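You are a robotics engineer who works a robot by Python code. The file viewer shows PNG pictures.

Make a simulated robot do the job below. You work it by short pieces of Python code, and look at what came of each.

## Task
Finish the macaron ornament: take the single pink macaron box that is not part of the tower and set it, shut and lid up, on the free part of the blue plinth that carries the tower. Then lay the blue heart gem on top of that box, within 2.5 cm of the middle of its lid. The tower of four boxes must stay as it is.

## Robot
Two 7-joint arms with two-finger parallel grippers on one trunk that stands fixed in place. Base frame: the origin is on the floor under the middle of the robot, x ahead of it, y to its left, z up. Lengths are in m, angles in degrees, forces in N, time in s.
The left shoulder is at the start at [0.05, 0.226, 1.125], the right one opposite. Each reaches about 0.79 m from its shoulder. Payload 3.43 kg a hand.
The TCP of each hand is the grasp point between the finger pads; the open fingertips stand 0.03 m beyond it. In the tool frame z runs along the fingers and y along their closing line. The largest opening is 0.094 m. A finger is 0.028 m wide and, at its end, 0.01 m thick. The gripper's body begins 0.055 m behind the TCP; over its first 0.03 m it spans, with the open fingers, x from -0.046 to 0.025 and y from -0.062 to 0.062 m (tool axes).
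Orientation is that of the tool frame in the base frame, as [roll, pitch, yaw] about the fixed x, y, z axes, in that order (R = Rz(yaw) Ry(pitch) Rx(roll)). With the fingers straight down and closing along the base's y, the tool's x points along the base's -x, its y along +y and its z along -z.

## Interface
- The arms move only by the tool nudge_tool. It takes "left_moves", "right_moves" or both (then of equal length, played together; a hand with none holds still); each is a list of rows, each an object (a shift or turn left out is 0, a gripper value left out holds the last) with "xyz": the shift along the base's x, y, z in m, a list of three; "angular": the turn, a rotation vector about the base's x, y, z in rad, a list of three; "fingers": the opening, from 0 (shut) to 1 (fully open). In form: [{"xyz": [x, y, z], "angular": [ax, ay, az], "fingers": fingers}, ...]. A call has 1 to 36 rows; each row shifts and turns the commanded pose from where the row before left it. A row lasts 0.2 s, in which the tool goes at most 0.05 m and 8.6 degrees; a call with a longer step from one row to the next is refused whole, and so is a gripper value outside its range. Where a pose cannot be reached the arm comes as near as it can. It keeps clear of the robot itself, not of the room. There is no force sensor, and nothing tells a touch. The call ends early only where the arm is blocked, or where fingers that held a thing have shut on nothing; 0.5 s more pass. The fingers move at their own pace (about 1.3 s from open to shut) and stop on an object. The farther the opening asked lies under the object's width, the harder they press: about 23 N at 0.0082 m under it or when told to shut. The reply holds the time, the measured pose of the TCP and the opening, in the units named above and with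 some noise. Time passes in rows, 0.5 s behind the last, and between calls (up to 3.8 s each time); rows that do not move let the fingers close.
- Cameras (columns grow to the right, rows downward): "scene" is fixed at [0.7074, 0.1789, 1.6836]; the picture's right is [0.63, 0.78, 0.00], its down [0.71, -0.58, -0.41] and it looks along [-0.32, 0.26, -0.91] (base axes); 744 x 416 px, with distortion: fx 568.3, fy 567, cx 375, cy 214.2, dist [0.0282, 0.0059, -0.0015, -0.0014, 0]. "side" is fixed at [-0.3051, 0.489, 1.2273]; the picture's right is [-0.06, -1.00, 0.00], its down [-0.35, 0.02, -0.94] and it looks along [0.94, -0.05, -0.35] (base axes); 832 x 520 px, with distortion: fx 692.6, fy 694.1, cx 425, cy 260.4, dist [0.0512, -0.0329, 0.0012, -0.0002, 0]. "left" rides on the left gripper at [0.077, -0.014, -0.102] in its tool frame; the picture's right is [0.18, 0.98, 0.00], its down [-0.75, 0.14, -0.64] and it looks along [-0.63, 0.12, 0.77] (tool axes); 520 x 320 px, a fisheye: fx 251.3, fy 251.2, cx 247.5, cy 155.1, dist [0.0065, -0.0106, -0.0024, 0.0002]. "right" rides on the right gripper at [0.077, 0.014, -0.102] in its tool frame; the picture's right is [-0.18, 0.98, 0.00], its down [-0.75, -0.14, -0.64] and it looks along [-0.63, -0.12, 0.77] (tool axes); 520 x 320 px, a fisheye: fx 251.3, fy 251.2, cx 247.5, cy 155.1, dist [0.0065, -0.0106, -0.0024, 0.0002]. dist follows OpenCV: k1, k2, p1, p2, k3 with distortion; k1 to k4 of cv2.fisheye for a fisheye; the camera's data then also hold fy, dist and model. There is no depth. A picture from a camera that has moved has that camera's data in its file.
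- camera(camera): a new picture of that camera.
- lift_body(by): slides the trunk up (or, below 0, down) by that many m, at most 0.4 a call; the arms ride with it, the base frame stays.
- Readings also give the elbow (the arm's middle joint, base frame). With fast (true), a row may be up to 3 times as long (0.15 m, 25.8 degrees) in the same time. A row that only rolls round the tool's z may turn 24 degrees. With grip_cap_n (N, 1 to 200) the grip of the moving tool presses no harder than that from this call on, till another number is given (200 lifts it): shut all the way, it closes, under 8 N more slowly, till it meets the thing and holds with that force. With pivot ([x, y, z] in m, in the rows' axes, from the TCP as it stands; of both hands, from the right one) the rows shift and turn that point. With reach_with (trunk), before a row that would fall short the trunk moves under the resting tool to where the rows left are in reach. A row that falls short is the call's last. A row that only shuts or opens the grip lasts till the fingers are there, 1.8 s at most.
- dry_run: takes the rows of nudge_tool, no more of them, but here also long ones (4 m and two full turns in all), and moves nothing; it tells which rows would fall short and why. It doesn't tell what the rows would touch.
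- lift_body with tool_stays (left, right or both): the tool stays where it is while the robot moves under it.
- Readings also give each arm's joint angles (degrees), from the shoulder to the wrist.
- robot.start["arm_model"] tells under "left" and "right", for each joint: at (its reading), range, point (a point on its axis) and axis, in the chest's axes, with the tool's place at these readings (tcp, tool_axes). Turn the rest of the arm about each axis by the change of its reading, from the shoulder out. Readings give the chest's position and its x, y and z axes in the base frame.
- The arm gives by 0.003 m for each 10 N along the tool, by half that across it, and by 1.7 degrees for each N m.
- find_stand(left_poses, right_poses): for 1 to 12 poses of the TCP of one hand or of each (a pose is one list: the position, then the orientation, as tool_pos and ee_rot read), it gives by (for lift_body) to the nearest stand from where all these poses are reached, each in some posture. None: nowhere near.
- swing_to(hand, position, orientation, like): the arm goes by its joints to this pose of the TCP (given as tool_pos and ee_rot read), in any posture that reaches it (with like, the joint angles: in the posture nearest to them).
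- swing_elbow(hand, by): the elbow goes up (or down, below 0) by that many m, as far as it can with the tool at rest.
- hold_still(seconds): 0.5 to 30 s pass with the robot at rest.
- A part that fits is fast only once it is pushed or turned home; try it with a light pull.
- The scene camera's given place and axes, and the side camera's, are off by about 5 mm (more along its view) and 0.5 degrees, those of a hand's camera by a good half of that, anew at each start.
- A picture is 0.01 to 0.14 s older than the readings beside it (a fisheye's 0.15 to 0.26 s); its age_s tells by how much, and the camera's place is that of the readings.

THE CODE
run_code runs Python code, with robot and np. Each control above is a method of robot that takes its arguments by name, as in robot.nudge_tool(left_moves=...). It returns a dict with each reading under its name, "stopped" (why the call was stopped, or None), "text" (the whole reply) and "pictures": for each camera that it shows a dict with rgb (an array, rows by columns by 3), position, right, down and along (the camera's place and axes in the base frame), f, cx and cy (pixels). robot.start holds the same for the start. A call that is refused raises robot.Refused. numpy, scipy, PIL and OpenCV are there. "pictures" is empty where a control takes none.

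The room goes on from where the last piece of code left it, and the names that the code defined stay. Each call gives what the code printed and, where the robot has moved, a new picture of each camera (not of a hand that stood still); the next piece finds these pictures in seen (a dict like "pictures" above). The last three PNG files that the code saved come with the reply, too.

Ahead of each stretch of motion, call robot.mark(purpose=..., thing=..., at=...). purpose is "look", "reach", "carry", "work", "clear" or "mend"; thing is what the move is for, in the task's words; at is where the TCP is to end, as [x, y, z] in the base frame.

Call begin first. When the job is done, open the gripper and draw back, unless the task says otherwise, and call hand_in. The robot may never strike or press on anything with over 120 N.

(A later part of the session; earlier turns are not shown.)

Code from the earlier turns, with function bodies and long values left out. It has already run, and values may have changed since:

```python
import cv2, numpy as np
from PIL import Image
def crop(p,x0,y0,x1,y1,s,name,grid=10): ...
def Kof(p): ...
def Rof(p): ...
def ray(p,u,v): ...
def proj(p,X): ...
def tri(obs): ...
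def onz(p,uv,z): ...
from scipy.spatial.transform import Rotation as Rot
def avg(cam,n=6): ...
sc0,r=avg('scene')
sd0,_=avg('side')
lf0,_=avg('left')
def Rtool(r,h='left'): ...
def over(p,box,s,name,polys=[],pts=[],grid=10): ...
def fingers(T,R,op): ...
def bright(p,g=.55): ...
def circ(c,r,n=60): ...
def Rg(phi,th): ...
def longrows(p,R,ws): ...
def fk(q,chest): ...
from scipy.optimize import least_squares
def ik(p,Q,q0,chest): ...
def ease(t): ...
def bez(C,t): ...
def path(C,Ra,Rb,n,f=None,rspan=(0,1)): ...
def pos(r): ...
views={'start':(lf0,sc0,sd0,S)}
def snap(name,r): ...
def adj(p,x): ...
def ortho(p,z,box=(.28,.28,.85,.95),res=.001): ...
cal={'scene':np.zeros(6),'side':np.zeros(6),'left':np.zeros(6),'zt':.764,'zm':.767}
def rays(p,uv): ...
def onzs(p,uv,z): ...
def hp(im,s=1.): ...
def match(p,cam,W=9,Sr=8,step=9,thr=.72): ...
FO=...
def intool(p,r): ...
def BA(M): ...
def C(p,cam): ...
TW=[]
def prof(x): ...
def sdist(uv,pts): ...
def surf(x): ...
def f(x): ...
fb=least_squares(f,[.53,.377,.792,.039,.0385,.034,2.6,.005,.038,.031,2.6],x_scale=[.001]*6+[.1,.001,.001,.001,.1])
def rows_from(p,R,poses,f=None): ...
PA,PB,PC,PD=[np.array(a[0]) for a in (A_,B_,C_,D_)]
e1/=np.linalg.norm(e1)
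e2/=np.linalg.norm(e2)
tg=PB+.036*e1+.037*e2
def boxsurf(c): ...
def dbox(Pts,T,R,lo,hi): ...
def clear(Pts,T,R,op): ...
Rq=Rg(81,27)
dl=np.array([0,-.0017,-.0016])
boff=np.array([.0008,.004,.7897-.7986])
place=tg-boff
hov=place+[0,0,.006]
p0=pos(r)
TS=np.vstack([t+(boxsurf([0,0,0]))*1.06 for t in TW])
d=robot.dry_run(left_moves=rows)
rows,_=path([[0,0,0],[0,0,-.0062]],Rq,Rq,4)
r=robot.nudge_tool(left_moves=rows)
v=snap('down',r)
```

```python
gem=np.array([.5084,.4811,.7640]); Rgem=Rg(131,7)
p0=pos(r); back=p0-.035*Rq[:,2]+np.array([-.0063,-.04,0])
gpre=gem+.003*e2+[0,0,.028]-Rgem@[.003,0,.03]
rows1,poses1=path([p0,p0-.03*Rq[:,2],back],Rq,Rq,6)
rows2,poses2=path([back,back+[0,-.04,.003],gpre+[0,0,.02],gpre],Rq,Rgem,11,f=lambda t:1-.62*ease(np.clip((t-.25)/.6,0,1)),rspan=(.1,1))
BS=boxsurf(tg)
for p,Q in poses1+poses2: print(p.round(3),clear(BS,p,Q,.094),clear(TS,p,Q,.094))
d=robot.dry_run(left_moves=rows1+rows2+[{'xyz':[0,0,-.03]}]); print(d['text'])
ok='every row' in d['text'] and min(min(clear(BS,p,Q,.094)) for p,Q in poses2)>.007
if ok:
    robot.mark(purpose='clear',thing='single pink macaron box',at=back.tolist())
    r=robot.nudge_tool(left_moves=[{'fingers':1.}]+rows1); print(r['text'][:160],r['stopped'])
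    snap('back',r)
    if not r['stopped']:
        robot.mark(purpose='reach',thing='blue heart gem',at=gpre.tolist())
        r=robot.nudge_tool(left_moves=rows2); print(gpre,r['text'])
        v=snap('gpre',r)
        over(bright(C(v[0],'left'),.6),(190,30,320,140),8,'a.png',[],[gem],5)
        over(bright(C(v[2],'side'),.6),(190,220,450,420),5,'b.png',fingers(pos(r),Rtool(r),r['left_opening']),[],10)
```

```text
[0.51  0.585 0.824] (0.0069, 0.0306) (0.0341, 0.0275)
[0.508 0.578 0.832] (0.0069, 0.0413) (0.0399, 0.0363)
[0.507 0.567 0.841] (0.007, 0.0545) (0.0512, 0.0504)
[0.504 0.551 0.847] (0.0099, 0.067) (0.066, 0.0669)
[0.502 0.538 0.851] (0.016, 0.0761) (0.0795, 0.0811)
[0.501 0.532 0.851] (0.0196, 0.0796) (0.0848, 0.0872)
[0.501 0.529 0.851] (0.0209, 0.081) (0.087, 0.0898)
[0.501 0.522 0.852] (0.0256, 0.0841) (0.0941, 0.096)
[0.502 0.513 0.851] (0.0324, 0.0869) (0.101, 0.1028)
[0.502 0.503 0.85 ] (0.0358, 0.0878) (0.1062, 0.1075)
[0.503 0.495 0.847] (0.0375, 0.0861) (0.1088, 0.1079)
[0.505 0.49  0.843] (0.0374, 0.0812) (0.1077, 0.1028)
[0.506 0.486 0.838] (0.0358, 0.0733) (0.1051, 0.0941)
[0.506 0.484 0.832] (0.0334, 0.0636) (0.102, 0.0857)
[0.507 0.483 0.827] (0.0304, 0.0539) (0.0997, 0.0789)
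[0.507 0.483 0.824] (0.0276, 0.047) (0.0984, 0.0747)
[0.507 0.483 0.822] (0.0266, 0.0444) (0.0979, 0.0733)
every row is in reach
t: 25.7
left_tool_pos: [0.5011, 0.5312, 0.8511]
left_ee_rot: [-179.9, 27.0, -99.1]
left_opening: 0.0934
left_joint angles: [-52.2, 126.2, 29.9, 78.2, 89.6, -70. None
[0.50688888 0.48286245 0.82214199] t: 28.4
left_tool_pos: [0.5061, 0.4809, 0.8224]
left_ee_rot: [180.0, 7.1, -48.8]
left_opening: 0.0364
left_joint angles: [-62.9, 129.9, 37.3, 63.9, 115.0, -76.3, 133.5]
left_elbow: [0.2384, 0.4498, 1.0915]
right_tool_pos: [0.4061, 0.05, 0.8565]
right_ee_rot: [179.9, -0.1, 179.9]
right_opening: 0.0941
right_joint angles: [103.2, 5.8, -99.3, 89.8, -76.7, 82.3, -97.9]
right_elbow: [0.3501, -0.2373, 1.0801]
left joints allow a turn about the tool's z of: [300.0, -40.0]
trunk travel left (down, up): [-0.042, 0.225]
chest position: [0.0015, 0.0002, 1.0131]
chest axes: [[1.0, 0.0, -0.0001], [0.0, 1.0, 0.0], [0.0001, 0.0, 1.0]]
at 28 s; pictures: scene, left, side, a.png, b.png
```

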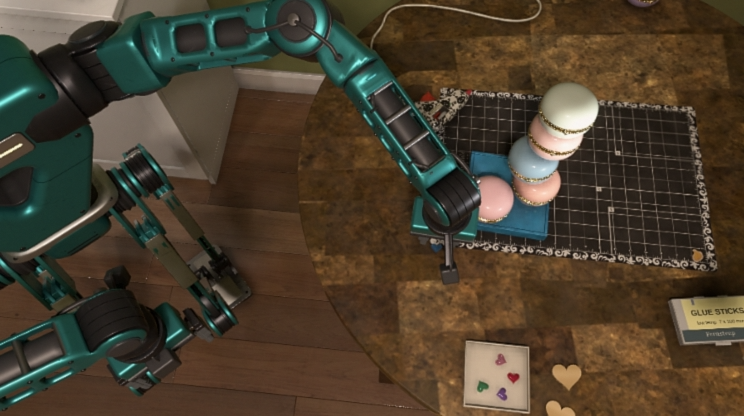

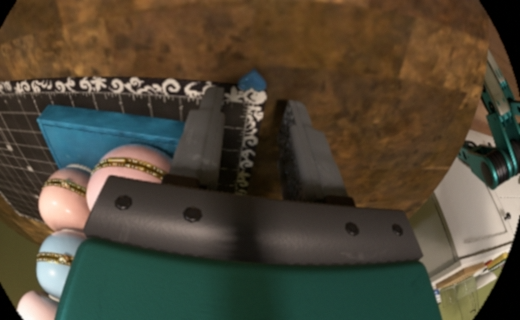

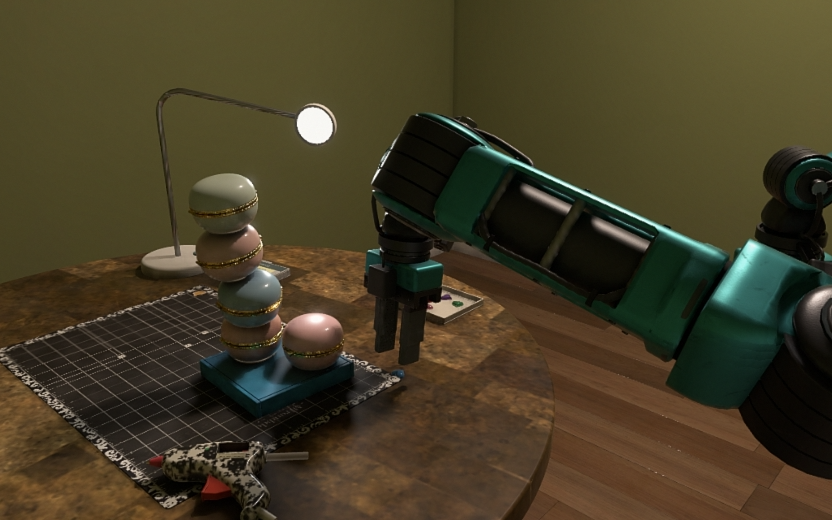

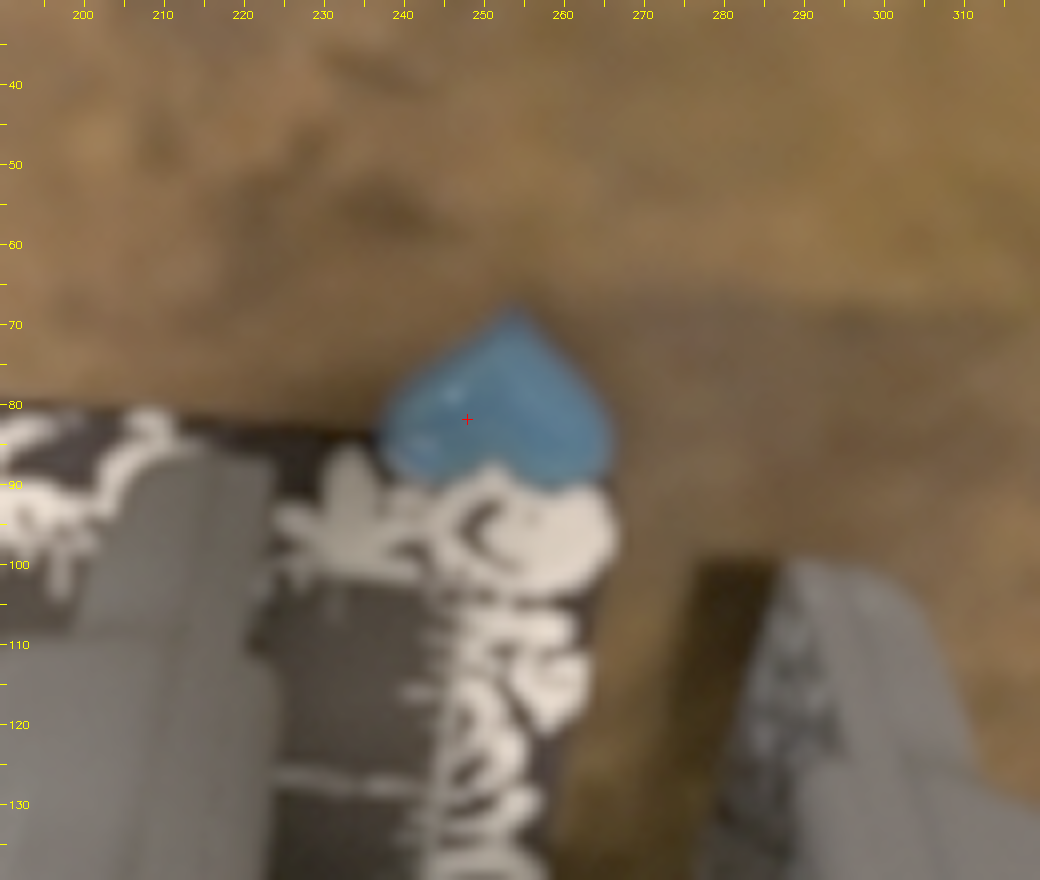

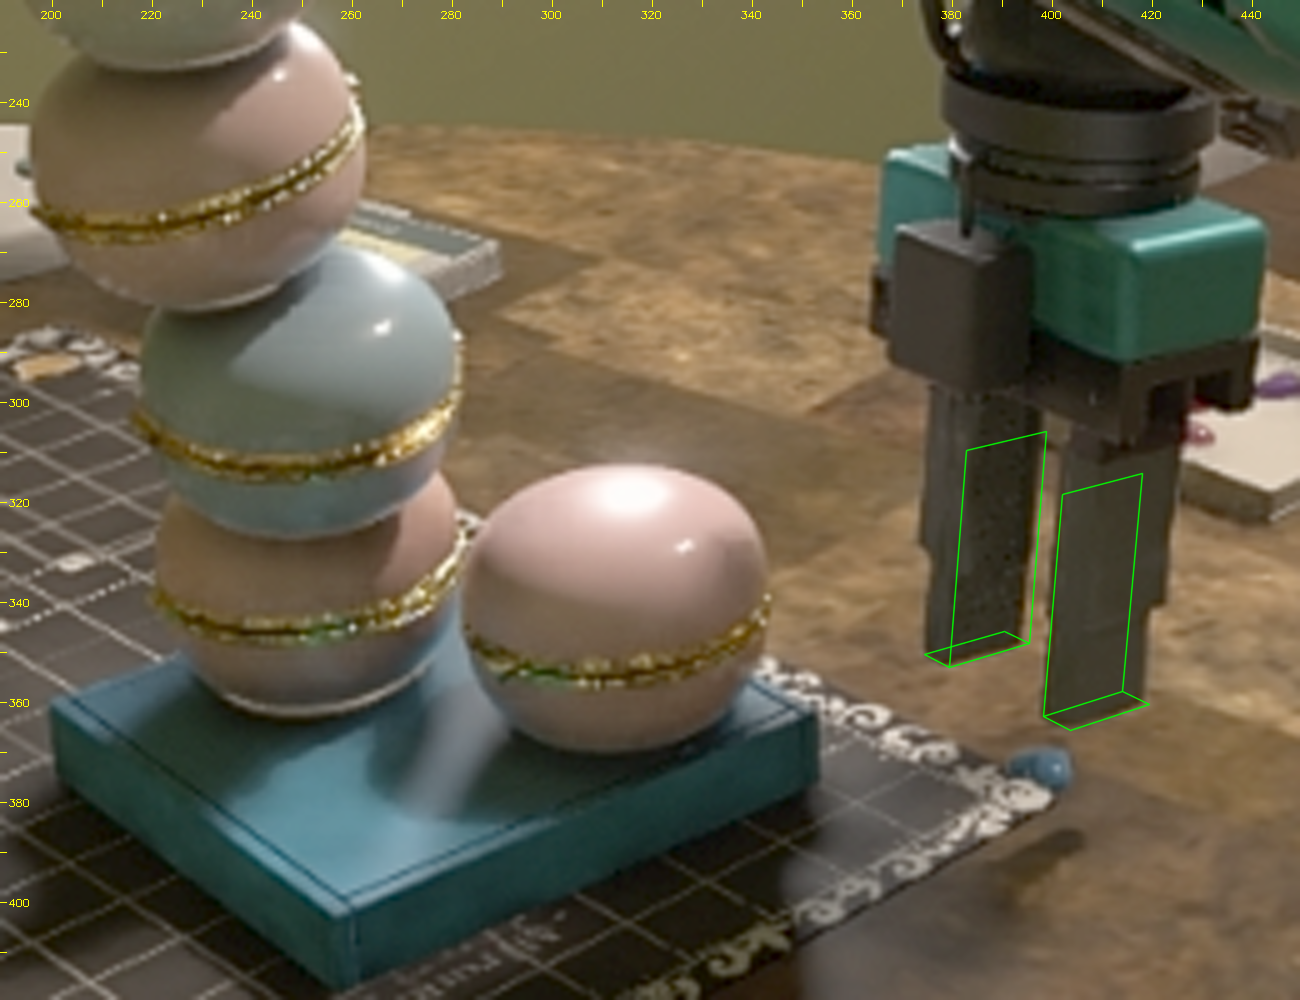

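```python
cal0={k:np.copy(x) for k,x in cal.items()}
VW=[('side',sd0),('left',lf0)]+[('left',views[k][0]) for k in ('pre','hov','back','gpre')]
rgp=views['gpre'][3]
FO+= [('side',sd0,rgp,(-.014,-1,0),(379.7,352.8)),('side',sd0,rgp,(.014,-1,0),(394.7,348.2)),('side',sd0,rgp,(-.014,1,0),(398.7,362.7))]
M=[match(p,cam,Sr=6,step=12) for cam,p in VW]; s=BA(M)
VC={k:adj(p,cal[cam]+s.x[22+6*i:28+6*i]) for i,(k,(cam,p)) in enumerate(zip(['side','start','pre','hov','back','gpre'],VW))}
print((s.x[22:].reshape(-1,6)*1000).round(1))
VC['scene']=C(sc0,'scene')
ims=[]
for k in ('scene','side','pre','hov','back','gpre'):
    p=VC[k];u,w=proj(p,gem)[0]; h={'scene':12,'side':14,'pre':15,'hov':22,'back':34,'gpre':26}[k]
    x0,y0=int(u)-h,max(0,int(w)-h); over(bright(p,.6),(x0,y0,x0+2*h,y0+2*h),450/(2*h),'t.png',[],[gem],5); ims.append(cv2.resize(np.array(Image.open('t.png')),(450,450))); print(k,u,w)
Image.fromarray(np.vstack([np.hstack(ims[:3]),np.hstack(ims[3:])])).save('a.png')
import os; os.remove('t.png')
over(bright(views['at2'][0],.7),(0,65,95,145),11,'b.png',[],[],5)
```

```text
[328, 143, 173, 222, 243, 311] rms 0.26 [ 4.500e+00 -3.400e+00  4.800e+00 -8.400e+00 -1.600e+00  5.600e+00
 -1.100e+00 -8.000e-01  5.700e+00 -3.500e+00 -2.600e+00 -4.000e-01
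 -3.000e+00  1.500e+00  1.600e+00 -3.000e-01  5.500e+00 -1.200e+00
  7.616e+02  7.633e+02  1.000e+00  2.910e+01] sd z 0.0006106087850744178
[[ 0.3 -0.1  0.1  0.7  1.8 -0.7]
 [ 0.  -0.  -0.1  0.1  0.8 -0.9]
 [ 0.2 -0.6  0.3 -0.2  0.8 -0.1]
 [-0.1  0.3 -0.3  0.   1.  -0.7]
 [ 0.3 -0.2  0.4  0.   0.6 -0.1]
 [-0.8  0.2 -0.5  0.3 -3.2  1.9]]
scene 436.86431751727366 246.92684748435087
side 397.2554037815592 373.67169970385265
pre 312.5209320309028 101.90833829756093
hov 284.38982501723814 60.62919098923926
back 252.07908061927932 -30.680221512585604
gpre 250.13474976318668 81.90795672941714
at 28 s; pictures: a.png, b.png
```

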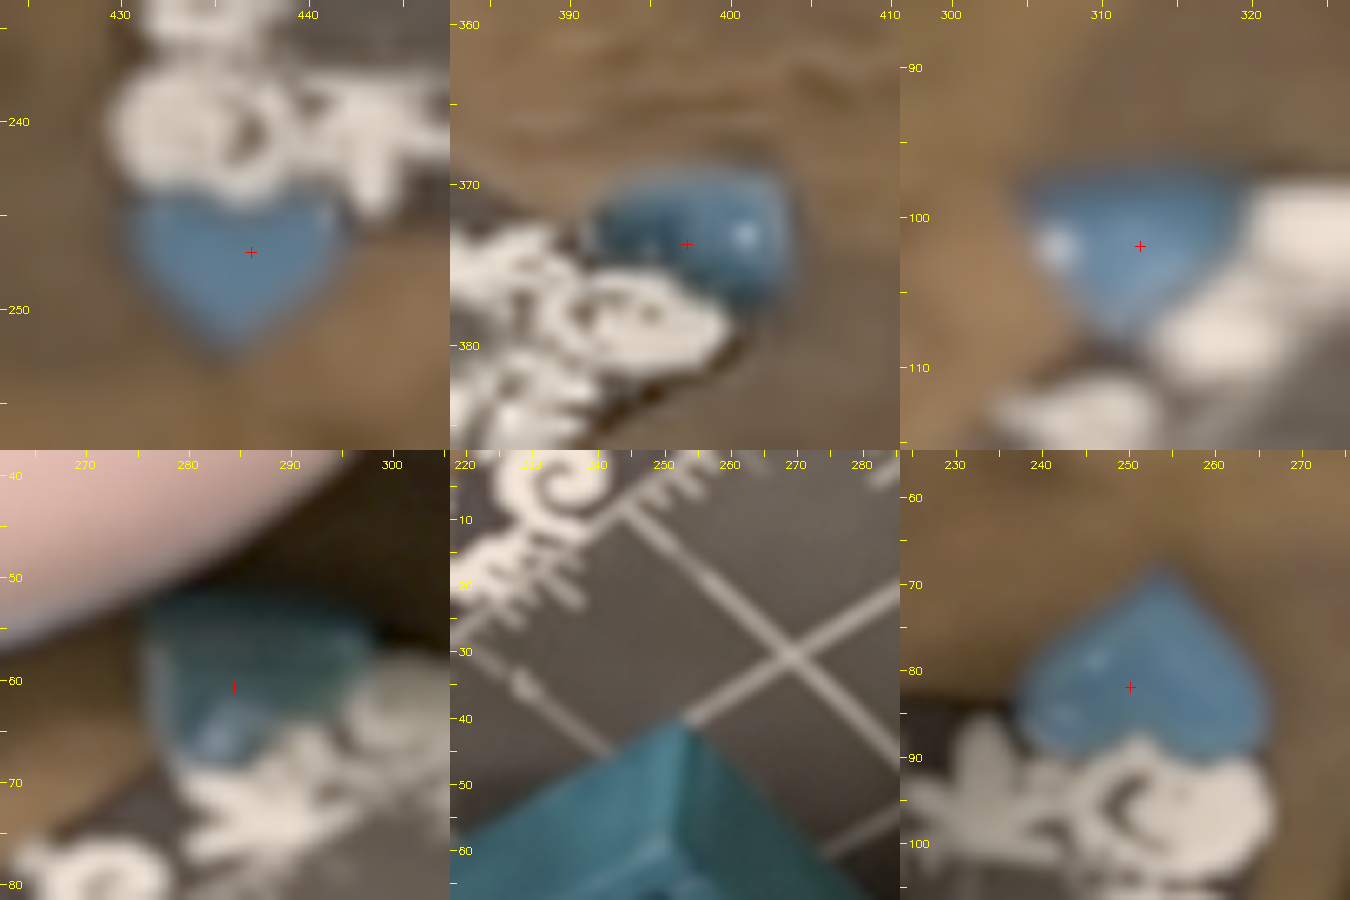

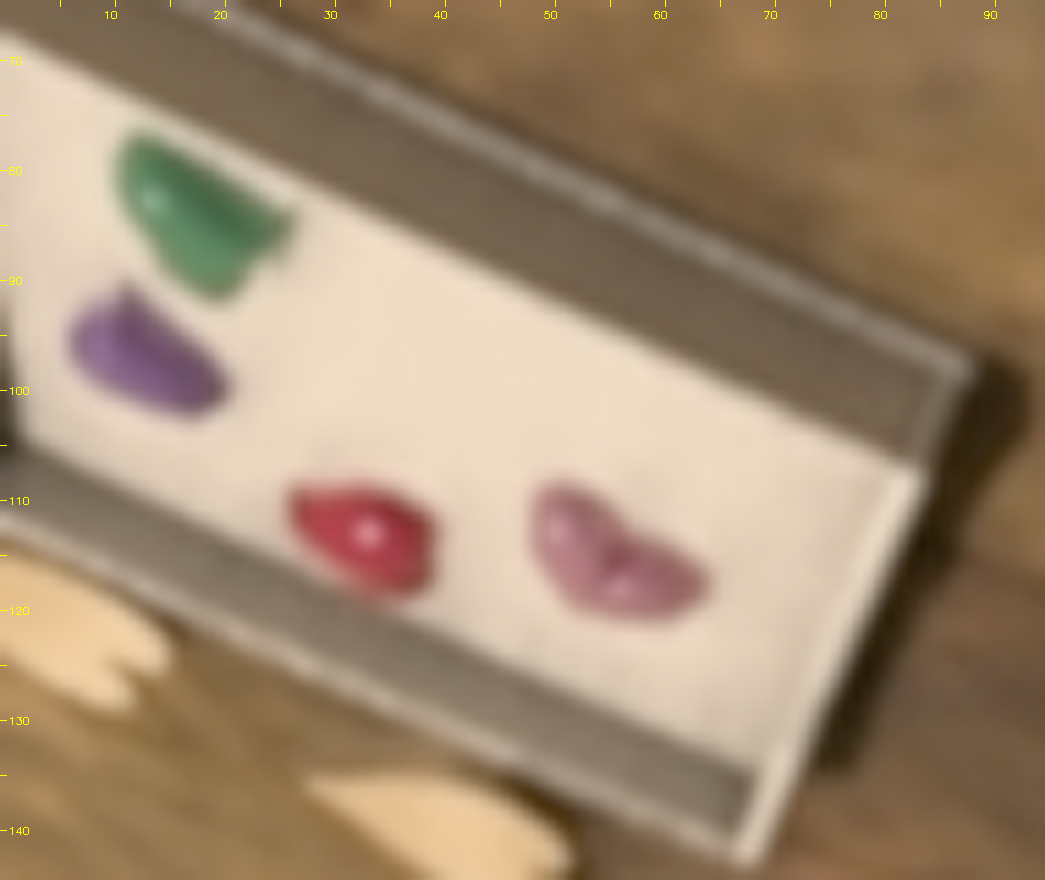

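```python
print('tip',tri([(VC['scene'],(435.7,252.7)),(VC['pre'],(304.3,97.5)),(VC['hov'],(275,51.3)),(VC['gpre'],(253.7,67.7))]))
print('notch',tri([(VC['scene'],(436.3,244.3)),(VC['hov'],(290.5,64)),(VC['gpre'],(251,87.5))]))
gs=[('scene',[(435.7,252.5),(432,249.3),(430.3,246),(432,243.2),(440.5,243.6),(441.9,246),(439.5,249.7)]),
('side',[(391,372.7),(393,369.8),(397,368.8),(402,368.9),(403.7,372),(403.7,376),(401.5,377.7)]),
('pre',[(304.4,97.6),(310,96.5),(317,96.5),(319.6,99),(317.5,104.3),(311.5,108.5),(308.5,106),(305.5,101.5)]),
('hov',[(275.2,51.8),(284,51),(293,52.3),(298.2,56),(295,62.7),(283,68.7),(278,67),(275.5,60)]),
('gpre',[(253.7,68),(246,73.5),(239.5,79),(237,84),(239,88.3),(244,90.2),(258,90.8),(264.3,88.8),(266.3,84),(264,78.5),(259,72.8)])]
t=np.linspace(0,2*np.pi,80); HX=np.c_[(13*np.cos(t)-5*np.cos(2*t)-2*np.cos(3*t)-np.cos(4*t))/32,16*np.sin(t)**3/32]
def gsurf(x,n=2.5):
    L=[np.c_[HX*x[5]*(1-h**n)**(1/n),np.full(len(HX),h*x[6])] for h in np.sin(np.linspace(0,1.55,10))]
    return x[:3]+np.vstack(L)@(Rot.from_euler('z',x[3],degrees=True)*Rot.from_euler('y',-x[4],degrees=True)).as_matrix().T
for n_ in (2,3):
    fg=least_squares(lambda x:np.concatenate([sdist(proj(VC[k],gsurf(x,n_)),q) for k,q in gs]),[.508,.48,.7616,131,0,.02,.006],x_scale=[.001]*3+[3,3,.001,.001]);print(n_,fg.x.round(4),np.sqrt(np.mean(fg.fun**2)))
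print('mat edge',[((onz(VC['gpre'],uv,cal['zm'])-fg.x[:3])@np.c_[e1,e2]).round(4) for uv in [(195,81),(230,84),(264,105)]])
print(intool(views['gpre'][0],rgp)['position'])
```

```text
tip (array([0.515 , 0.4729, 0.7619]), [0.0005, 0.0005, 0.0002, 0.0003])
notch (array([0.5043, 0.4834, 0.7649]), [0.0001, 0.0007, 0.0006])
2 [5.081000e-01 4.797000e-01 7.628000e-01 1.404632e+02 6.229400e+00
 1.980000e-02 7.500000e-03] 0.375054251935982
3 [5.080000e-01 4.794000e-01 7.627000e-01 1.354436e+02 2.920400e+00
 1.940000e-02 6.300000e-03] 0.4568361069683495
mat edge [array([0.0391, 0.0076]), array([0.0146, 0.0058]), array([-0.0125,  0.0185])]
[ 0.07814214 -0.01335492 -0.10163785]
at 28 s; pictures: none, as the robot has not moved
```

```python
its=[intool(views[k][0],views[k][3]) for k in views if k!='hov']
mt=dict(its[0])
for k in ('position','right','down','along'): mt[k]=np.mean([q[k] for q in its],0)
print(mt['position'],np.std([q['position'] for q in its],0))
mc=adj(mt,cal['left'])
print('tips',proj(mc,np.array([[.014,-.0192,.0293],[.014,.0192,.0293]])),'seen (224,87) (287.5,99.5)')
def toolfrom(pc):
    R=Rof(pc)@Rof(mc).T; return pc['position']-R@mc['position'],R
Ti,Ri=toolfrom(VC['gpre']); print(Ti,pos(r),Rot.from_matrix(Ri).as_euler('xyz',degrees=True))
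Rg2=Rg(135,5); wide=np.array([.5062,.4814,.7630])
gg=wide-Rg2@[-.002,0,.0295]
cur=np.r_[Ti[:2],(Ti[2]+pos(r)[2])/2]
rows,poses=path([cur,gg+[0,0,.015],gg],Rgem,Rg2,7,rspan=(0,.7))
print(gg,clear(BS,gg,Rg2,.037),clear(TS,gg,Rg2,.037))
d=robot.dry_run(left_moves=rows); print(d['text'])
if 'every row' in d['text'] and np.linalg.norm(Ti-pos(r))<.004:
    robot.mark(purpose='reach',thing='blue heart gem',at=gg.tolist())
    r=robot.nudge_tool(left_moves=rows); print(r['text'])
    v=snap('gat',r)
    over(bright(C(v[0],'left'),.55),(190,50,320,160),8,'a.png',[gsurf(fg.x)[:80]],[],5)
    over(bright(C(v[2],'side'),.5),(360,325,440,400),12,'b.png',fingers(pos(r),Rtool(r),r['left_opening']),[],5)
```

```text
[ 0.07817068 -0.01469429 -0.10231317] [0.00093927 0.00078749 0.00069148]
tips [[222.99505033  87.91715587]
 [287.95775998  99.30702096]] seen (224,87) (287.5,99.5)
[0.505917   0.48087684 0.82217084] [0.5061 0.4809 0.8224] [179.98336057   7.06322336 -49.05761743]
[0.50942687 0.47817313 0.79221343] (0.0426, 0.0167) (0.1201, 0.0759)
every row is in reach
t: 30.1
left_tool_pos: [0.5103, 0.4786, 0.7925]
left_ee_rot: [179.7, 5.2, -45.3]
left_opening: 0.0364
left_joint angles: [-65.8, 131.4, 34.4, 62.4, 119.7, -70.9, 135.2]
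left_elbow: [0.2482, 0.4481, 1.0848]
right_tool_pos: [0.406, 0.05, 0.8565]
right_ee_rot: [179.9, -0.1, 179.9]
right_opening: 0.0941
right_joint angles: [103.2, 5.8, -99.3, 89.8, -76.7, 82.3, -97.9]
right_elbow: [0.3499, -0.2356, 1.0815]
left joints allow a turn about the tool's z of: [300.0, -40.0]
trunk travel left (down, up): [-0.042, 0.225]
chest position: [0.0015, 0.0002, 1.0133]
chest axes: [[1.0, 0.0, -0.0001], [0.0, 1.0, 0.0], [0.0001, 0.0, 1.0]]
at 30 s; pictures: scene, left, side, a.png, b.png
```

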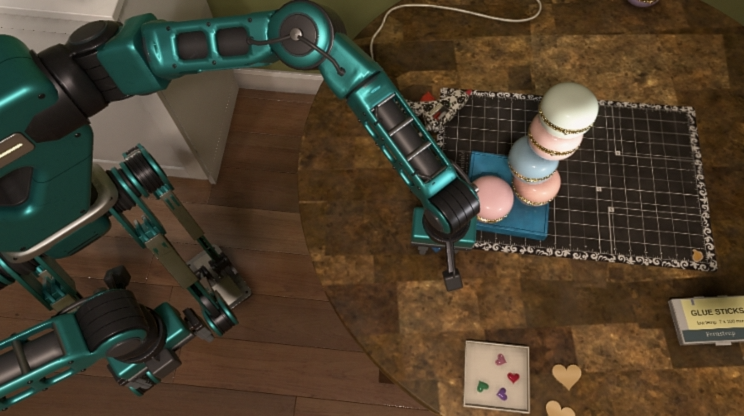

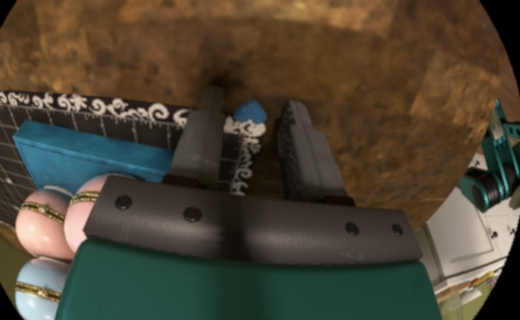

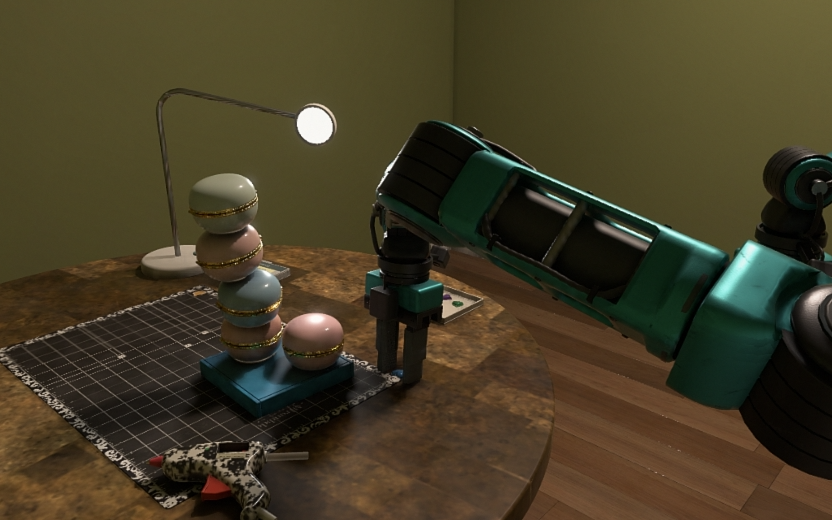

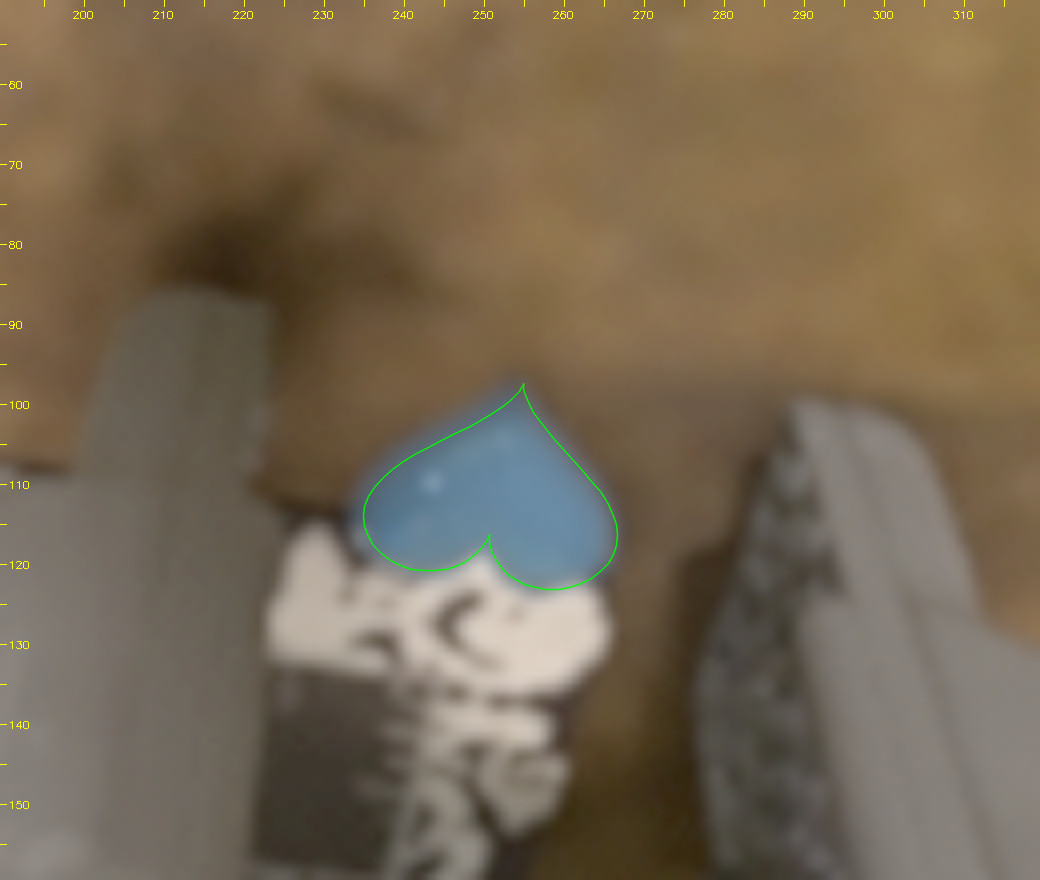

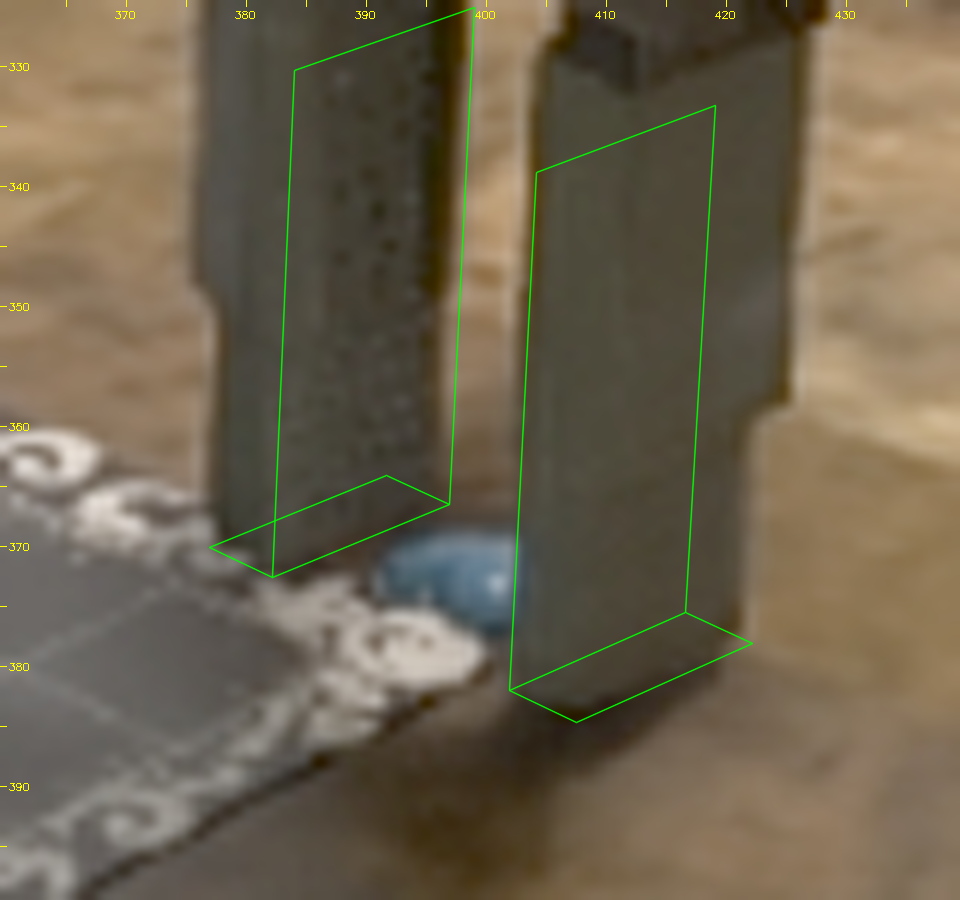

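```python
robot.mark(purpose='reach',thing='blue heart gem',at=gg.tolist())
r=robot.nudge_tool(left_moves=[{'fingers':0.}],grip_cap_n=12); print(r['text'])
v=snap('ggrip',r)
over(bright(C(v[0],'left'),.55),(190,50,320,160),8,'a.png',[],[],5)
vb=views['gat']
bp=tri([(C(vb[1],'scene'),(489.5,198.5)),(C(vb[2],'side'),(312.7,341.2))]);print(bp)
over(bright(C(vb[1],'scene'),.7),(450,160,570,245),9,'b.png',[circ(tg+[0,0,z],r_) for r_,z in prof(fb.x)[25::4]],[],5)
over(bright(C(vb[2],'side'),.7),(265,300,365,385),10,'c.png',[circ(tg+[0,0,z],r_) for r_,z in prof(fb.x)[25::4]],[],5)
```

```text
t: 31.4
left_tool_pos: [0.5101, 0.4786, 0.7925]
left_ee_rot: [179.7, 5.2, -45.3]
left_opening: 0.0189
left_joint angles: [-65.8, 131.4, 34.4, 62.5, 119.7, -70.9, 135.2]
left_elbow: [0.2482, 0.4481, 1.0848]
right_tool_pos: [0.406, 0.05, 0.8565]
right_ee_rot: [179.9, -0.1, 179.9]
right_opening: 0.0941
right_joint angles: [103.2, 5.8, -99.3, 89.8, -76.7, 82.3, -97.9]
right_elbow: [0.3499, -0.2356, 1.0815]
left joints allow a turn about the tool's z of: [300.0, -40.0]
trunk travel left (down, up): [-0.042, 0.225]
chest position: [0.0014, 0.0002, 1.0133]
chest axes: [[1.0, 0.0, 0.0], [0.0, 1.0, 0.0], [0.0, 0.0, 1.0]]
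(array([0.5104, 0.5917, 0.8132]), [0.0001, 0.0001])
at 31 s; pictures: scene, left, side, a.png, b.png, c.png
```

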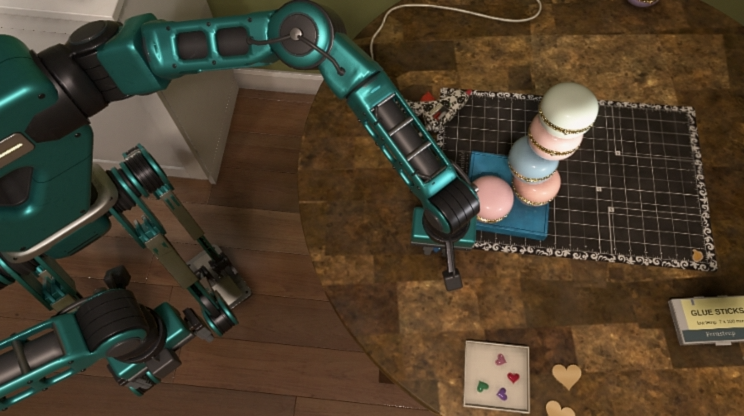

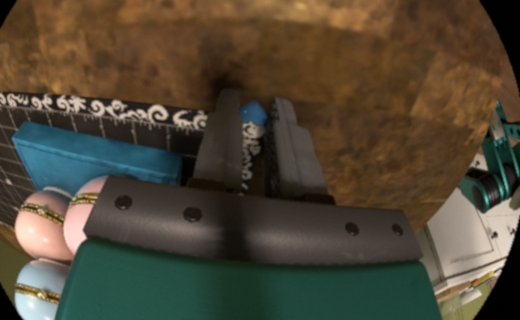

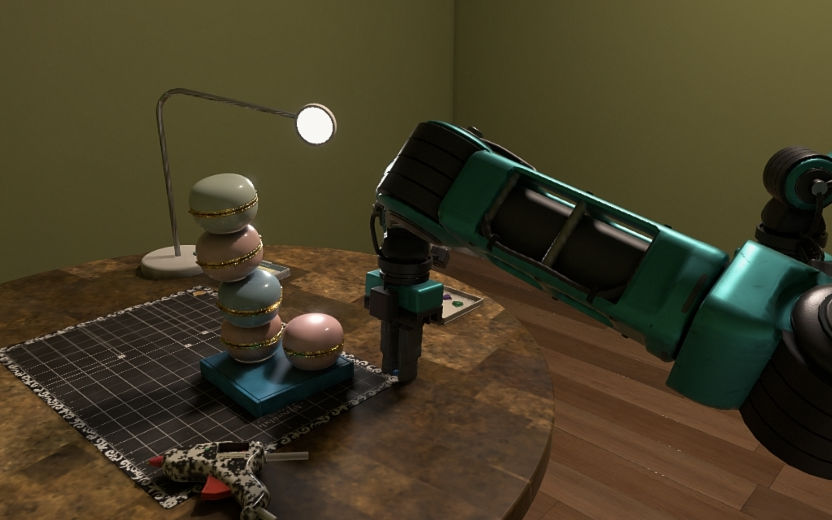

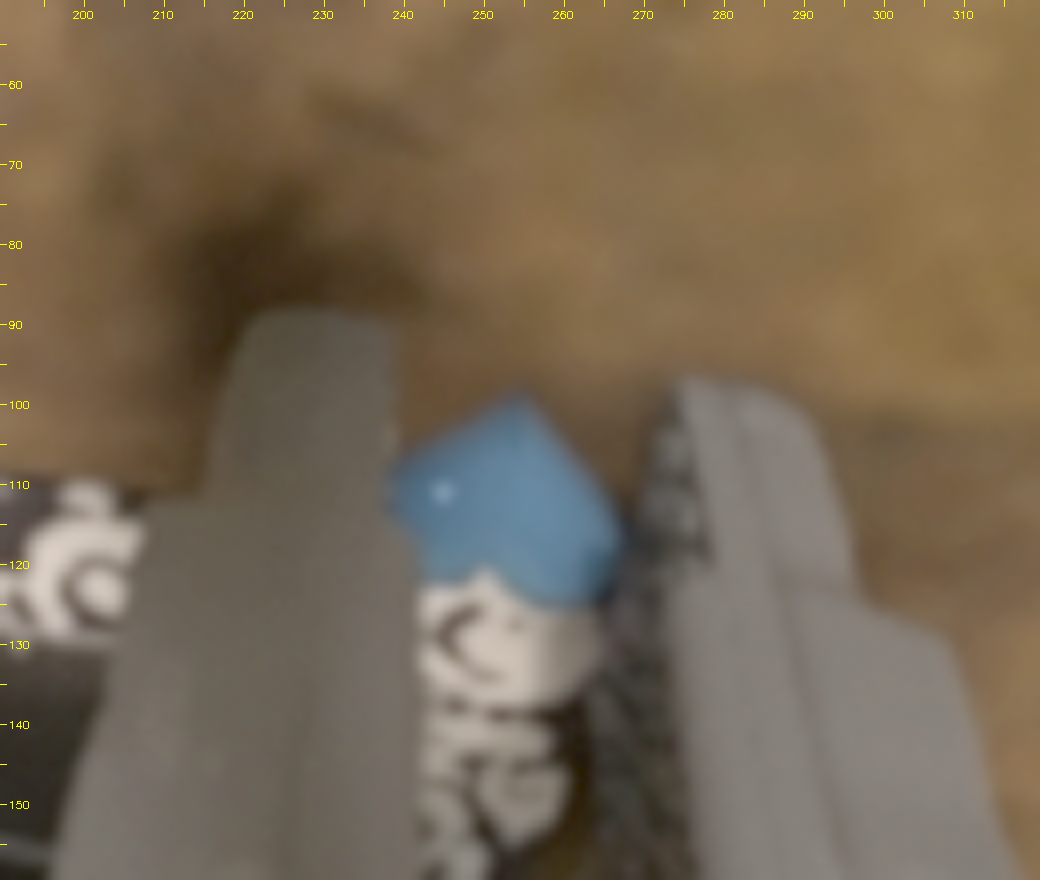

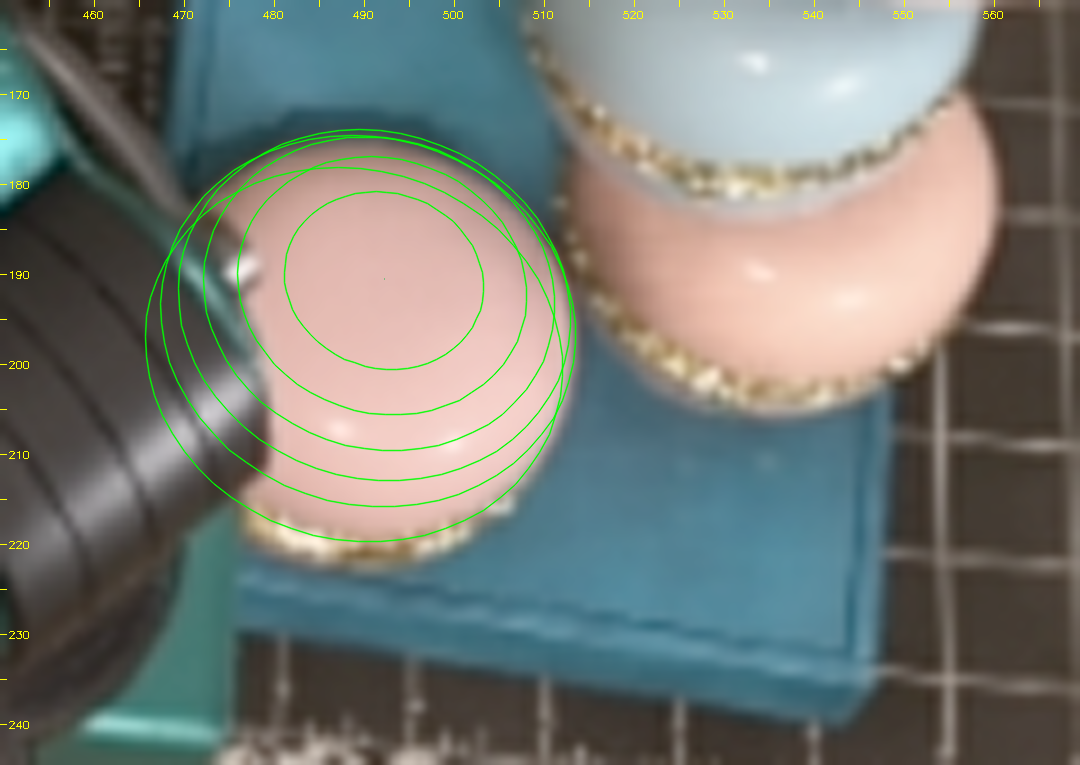

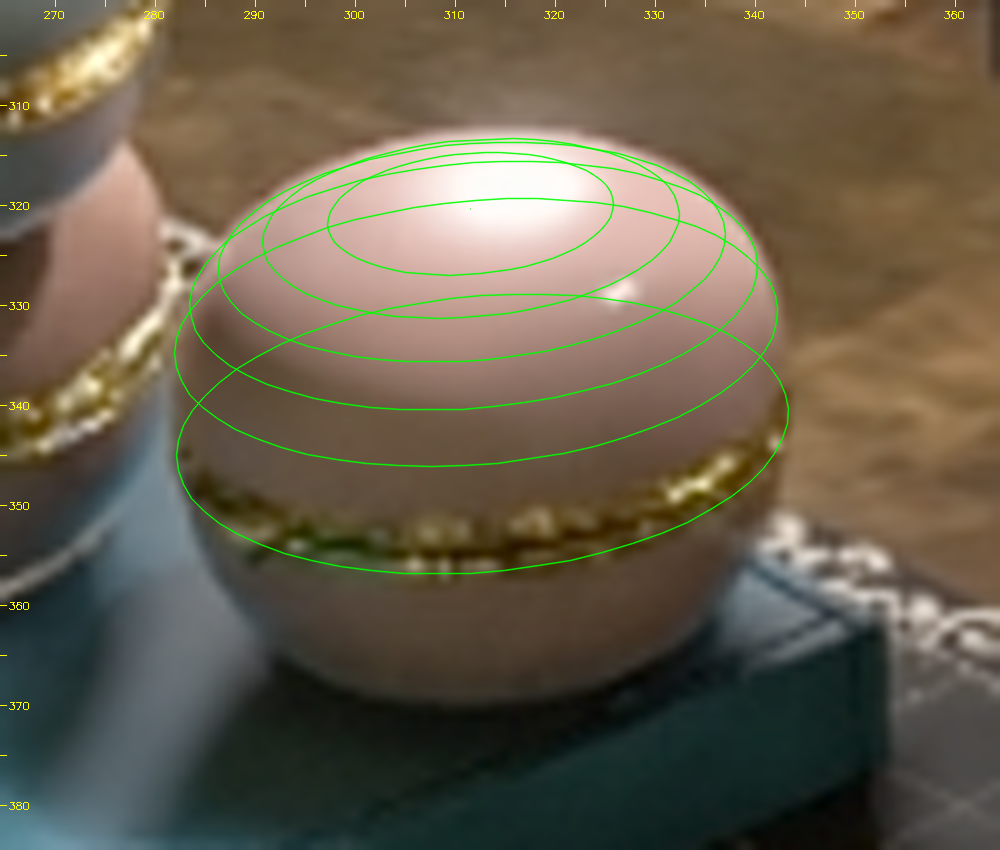

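```python
robot.mark(purpose='carry',thing='blue heart gem',at=(pos(r)+[0,0,.025]).tolist())
rows,_=path([[0,0,0],[0,0,.025]],Rg2,Rg2,5)
r=robot.nudge_tool(left_moves=rows); print(r['text'])
v=snap('glift',r)
over(bright(C(v[0],'left'),.55),(190,50,320,160),8,'a.png',[],[],5)
over(bright(C(v[2],'side'),.5),(360,325,440,400),12,'b.png',[],[],5)
top=np.array([.5107,.5912,.8450]); Rl=Rg(86,8); goff=np.array([.0005,0,.0297])
gl=top-Rl@goff; gh=gl+[0,0,.009]; p0=pos(r)
rows,poses=path([p0,p0+[0,0,.075],gh+[0,-.06,.022],gh+[0,0,.012],gh],Rtool(r),Rl,18,rspan=(0,.62))
BS=boxsurf([.5107,.5912,.8135])
for p,Q in poses+[(gl,Rl)]: print(p.round(3),clear(BS,p,Q,.0),clear(TS,p,Q,.036))
print(robot.dry_run(left_moves=rows)['text'])
```

```text
t: 32.7
left_tool_pos: [0.5096, 0.4795, 0.8156]
left_ee_rot: [179.7, 5.2, -45.1]
left_opening: 0.0189
left_joint angles: [-62.6, 131.2, 34.2, 62.8, 119.6, -73.8, 135.1]
left_elbow: [0.2423, 0.4481, 1.097]
right_tool_pos: [0.406, 0.05, 0.8565]
right_ee_rot: [179.9, -0.1, 179.9]
right_opening: 0.0941
right_joint angles: [103.2, 5.8, -99.3, 89.8, -76.7, 82.3, -97.9]
right_elbow: [0.3499, -0.2356, 1.0815]
left joints allow a turn about the tool's z of: [310.0, -40.0]
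trunk travel left (down, up): [-0.042, 0.225]
chest position: [0.0014, 0.0002, 1.0133]
chest axes: [[1.0, 0.0, 0.0], [0.0, 1.0, 0.0], [0.0, 0.0, 1.0]]
[0.51  0.48  0.818] (0.0511, 0.0382) (0.1172, 0.0739)
[0.51  0.48  0.825] (0.0504, 0.046) (0.1176, 0.0753)
[0.51  0.481 0.836] (0.0485, 0.0574) (0.1174, 0.078)
[0.51  0.484 0.848] (0.0458, 0.0705) (0.1161, 0.082)
[0.51  0.489 0.86 ] (0.0424, 0.0828) (0.1129, 0.0869)
[0.51  0.496 0.872] (0.0389, 0.093) (0.1076, 0.0914)
[0.51  0.506 0.881] (0.0352, 0.1006) (0.1002, 0.0926)
[0.51  0.518 0.888] (0.0311, 0.1058) (0.0904, 0.0884)
[0.51  0.531 0.892] (0.027, 0.1087) (0.0783, 0.0778)
[0.51  0.545 0.894] (0.0243, 0.1091) (0.0658, 0.0655)
[0.51  0.557 0.895] (0.0225, 0.1075) (0.0538, 0.0532)
[0.51  0.568 0.893] (0.0199, 0.1049) (0.0433, 0.0423)
[0.51  0.577 0.891] (0.0168, 0.1018) (0.0353, 0.0338)
[0.51  0.582 0.889] (0.0137, 0.0987) (0.0299, 0.028)
[0.51  0.586 0.887] (0.0112, 0.096) (0.027, 0.0245)
[0.51  0.587 0.885] (0.0093, 0.094) (0.0258, 0.0231)
[0.51  0.588 0.884] (0.0081, 0.0927) (0.0256, 0.0228)
[0.51  0.588 0.883] (0.0077, 0.0923) (0.0257, 0.0228)
[0.51  0.588 0.874] (0.0, 0.0834) (0.0269, 0.0231)
every row is in reach
at 33 s; pictures: scene, left, side, a.png, b.png
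```

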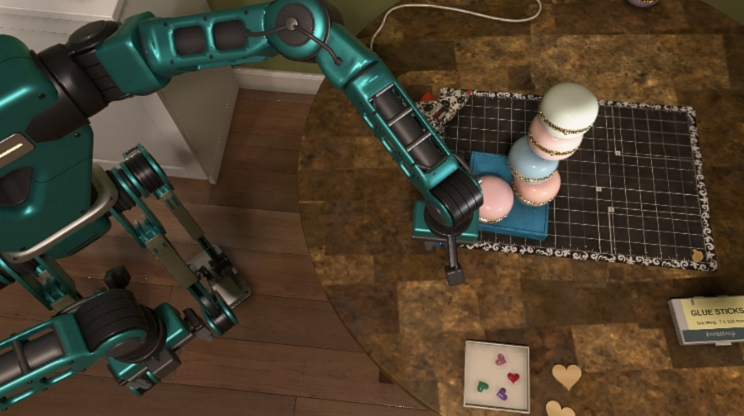

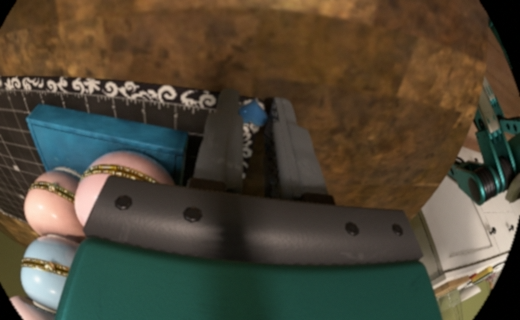

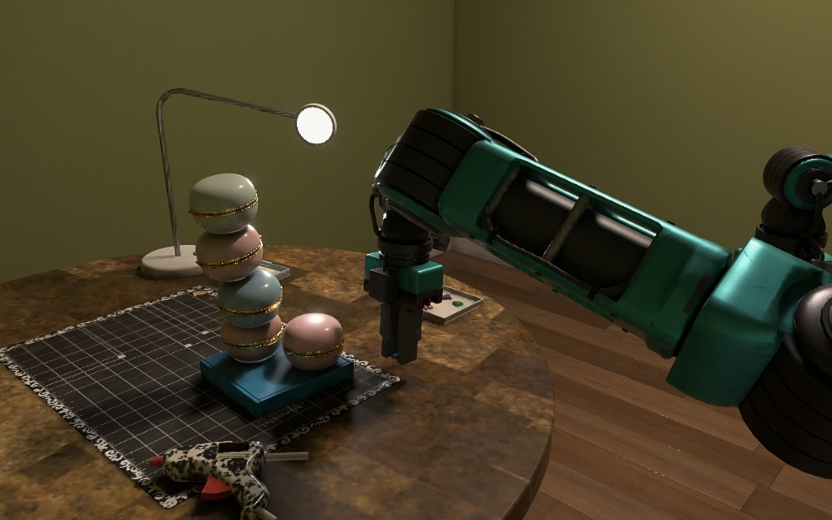

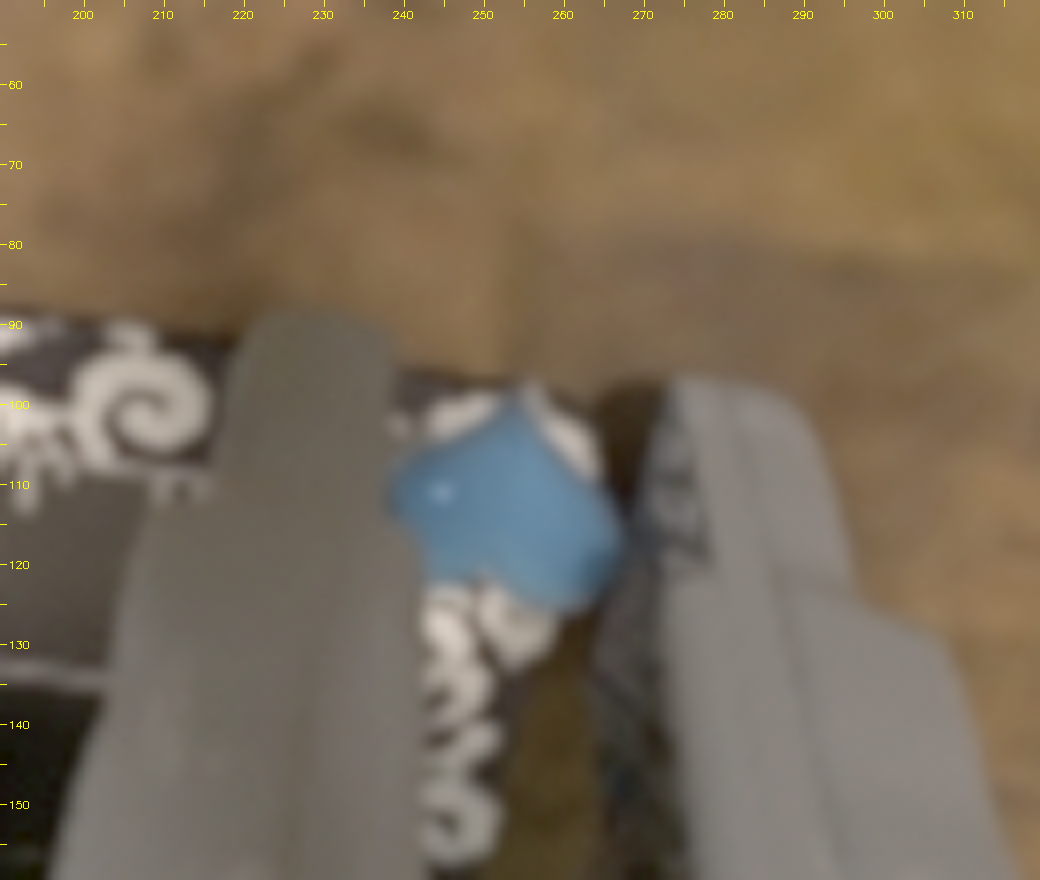

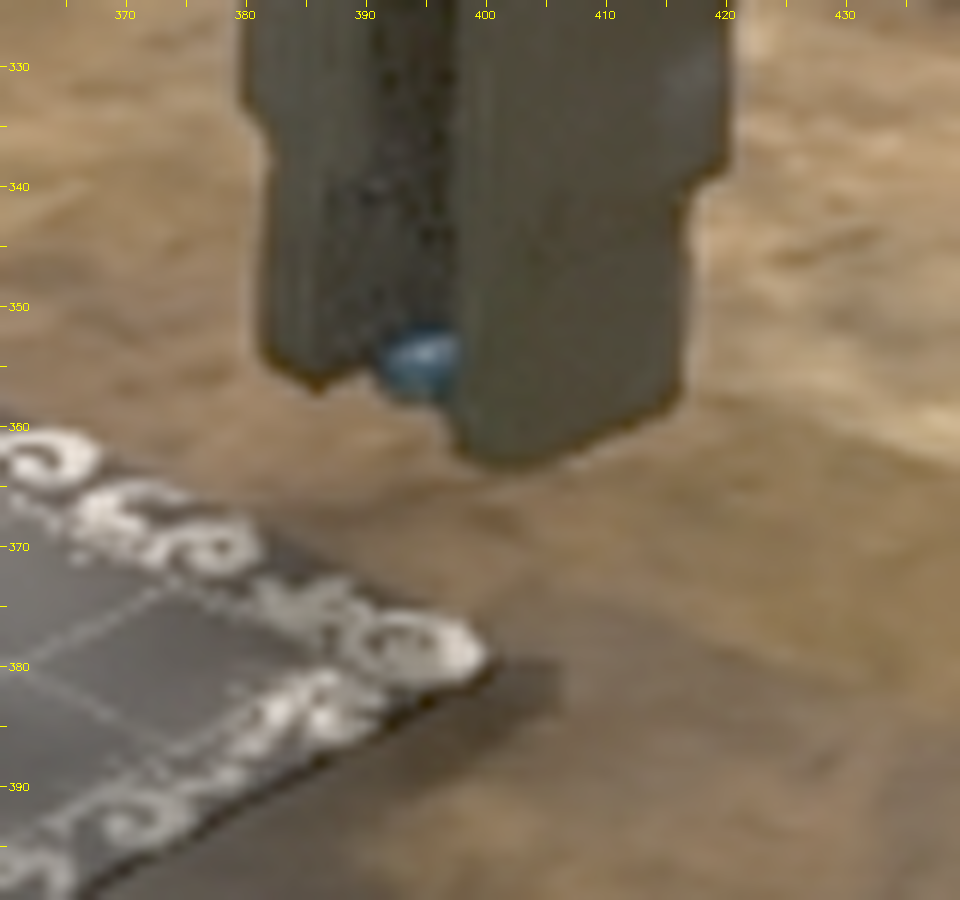

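```python
robot.mark(purpose='carry',thing='blue heart gem',at=gl.tolist())
r=robot.nudge_tool(left_moves=rows); print(gh,r['text'])
v=snap('ghov',r); bc=np.array([.5107,.5912,.8135])
over(bright(C(v[0],'left'),.6),(150,0,360,190),5,'a.png',[circ(bc+[0,0,z],r_) for r_,z in prof(fb.x)[25::6]],[top],10)
over(bright(C(v[2],'side'),.5),(200,160,380,385),5,'b.png',fingers(pos(r),Rtool(r),r['left_opening']),[top],10)
```

```text
[0.5104462  0.58757056 0.88348055] t: 36.5
left_tool_pos: [0.5114, 0.5882, 0.884]
left_ee_rot: [179.9, 7.8, -93.8]
left_opening: 0.0189
left_joint angles: [-63.1, 129.1, 39.0, 41.8, 115.6, -81.4, 68.7]
left_elbow: [0.2392, 0.4559, 1.0931]
right_tool_pos: [0.4061, 0.05, 0.8565]
right_ee_rot: [179.9, -0.1, 179.9]
right_opening: 0.0941
right_joint angles: [103.2, 5.8, -99.3, 89.8, -76.7, 82.3, -97.9]
right_elbow: [0.3499, -0.2356, 1.0815]
left joints allow a turn about the tool's z of: [240.0, -100.0]
trunk travel left (down, up): [-0.042, 0.225]
chest position: [0.0014, 0.0003, 1.0133]
chest axes: [[1.0, 0.0, -0.0001], [0.0, 1.0, -0.0001], [0.0001, 0.0001, 1.0]]
at 37 s; pictures: scene, left, side, a.png, b.png
```

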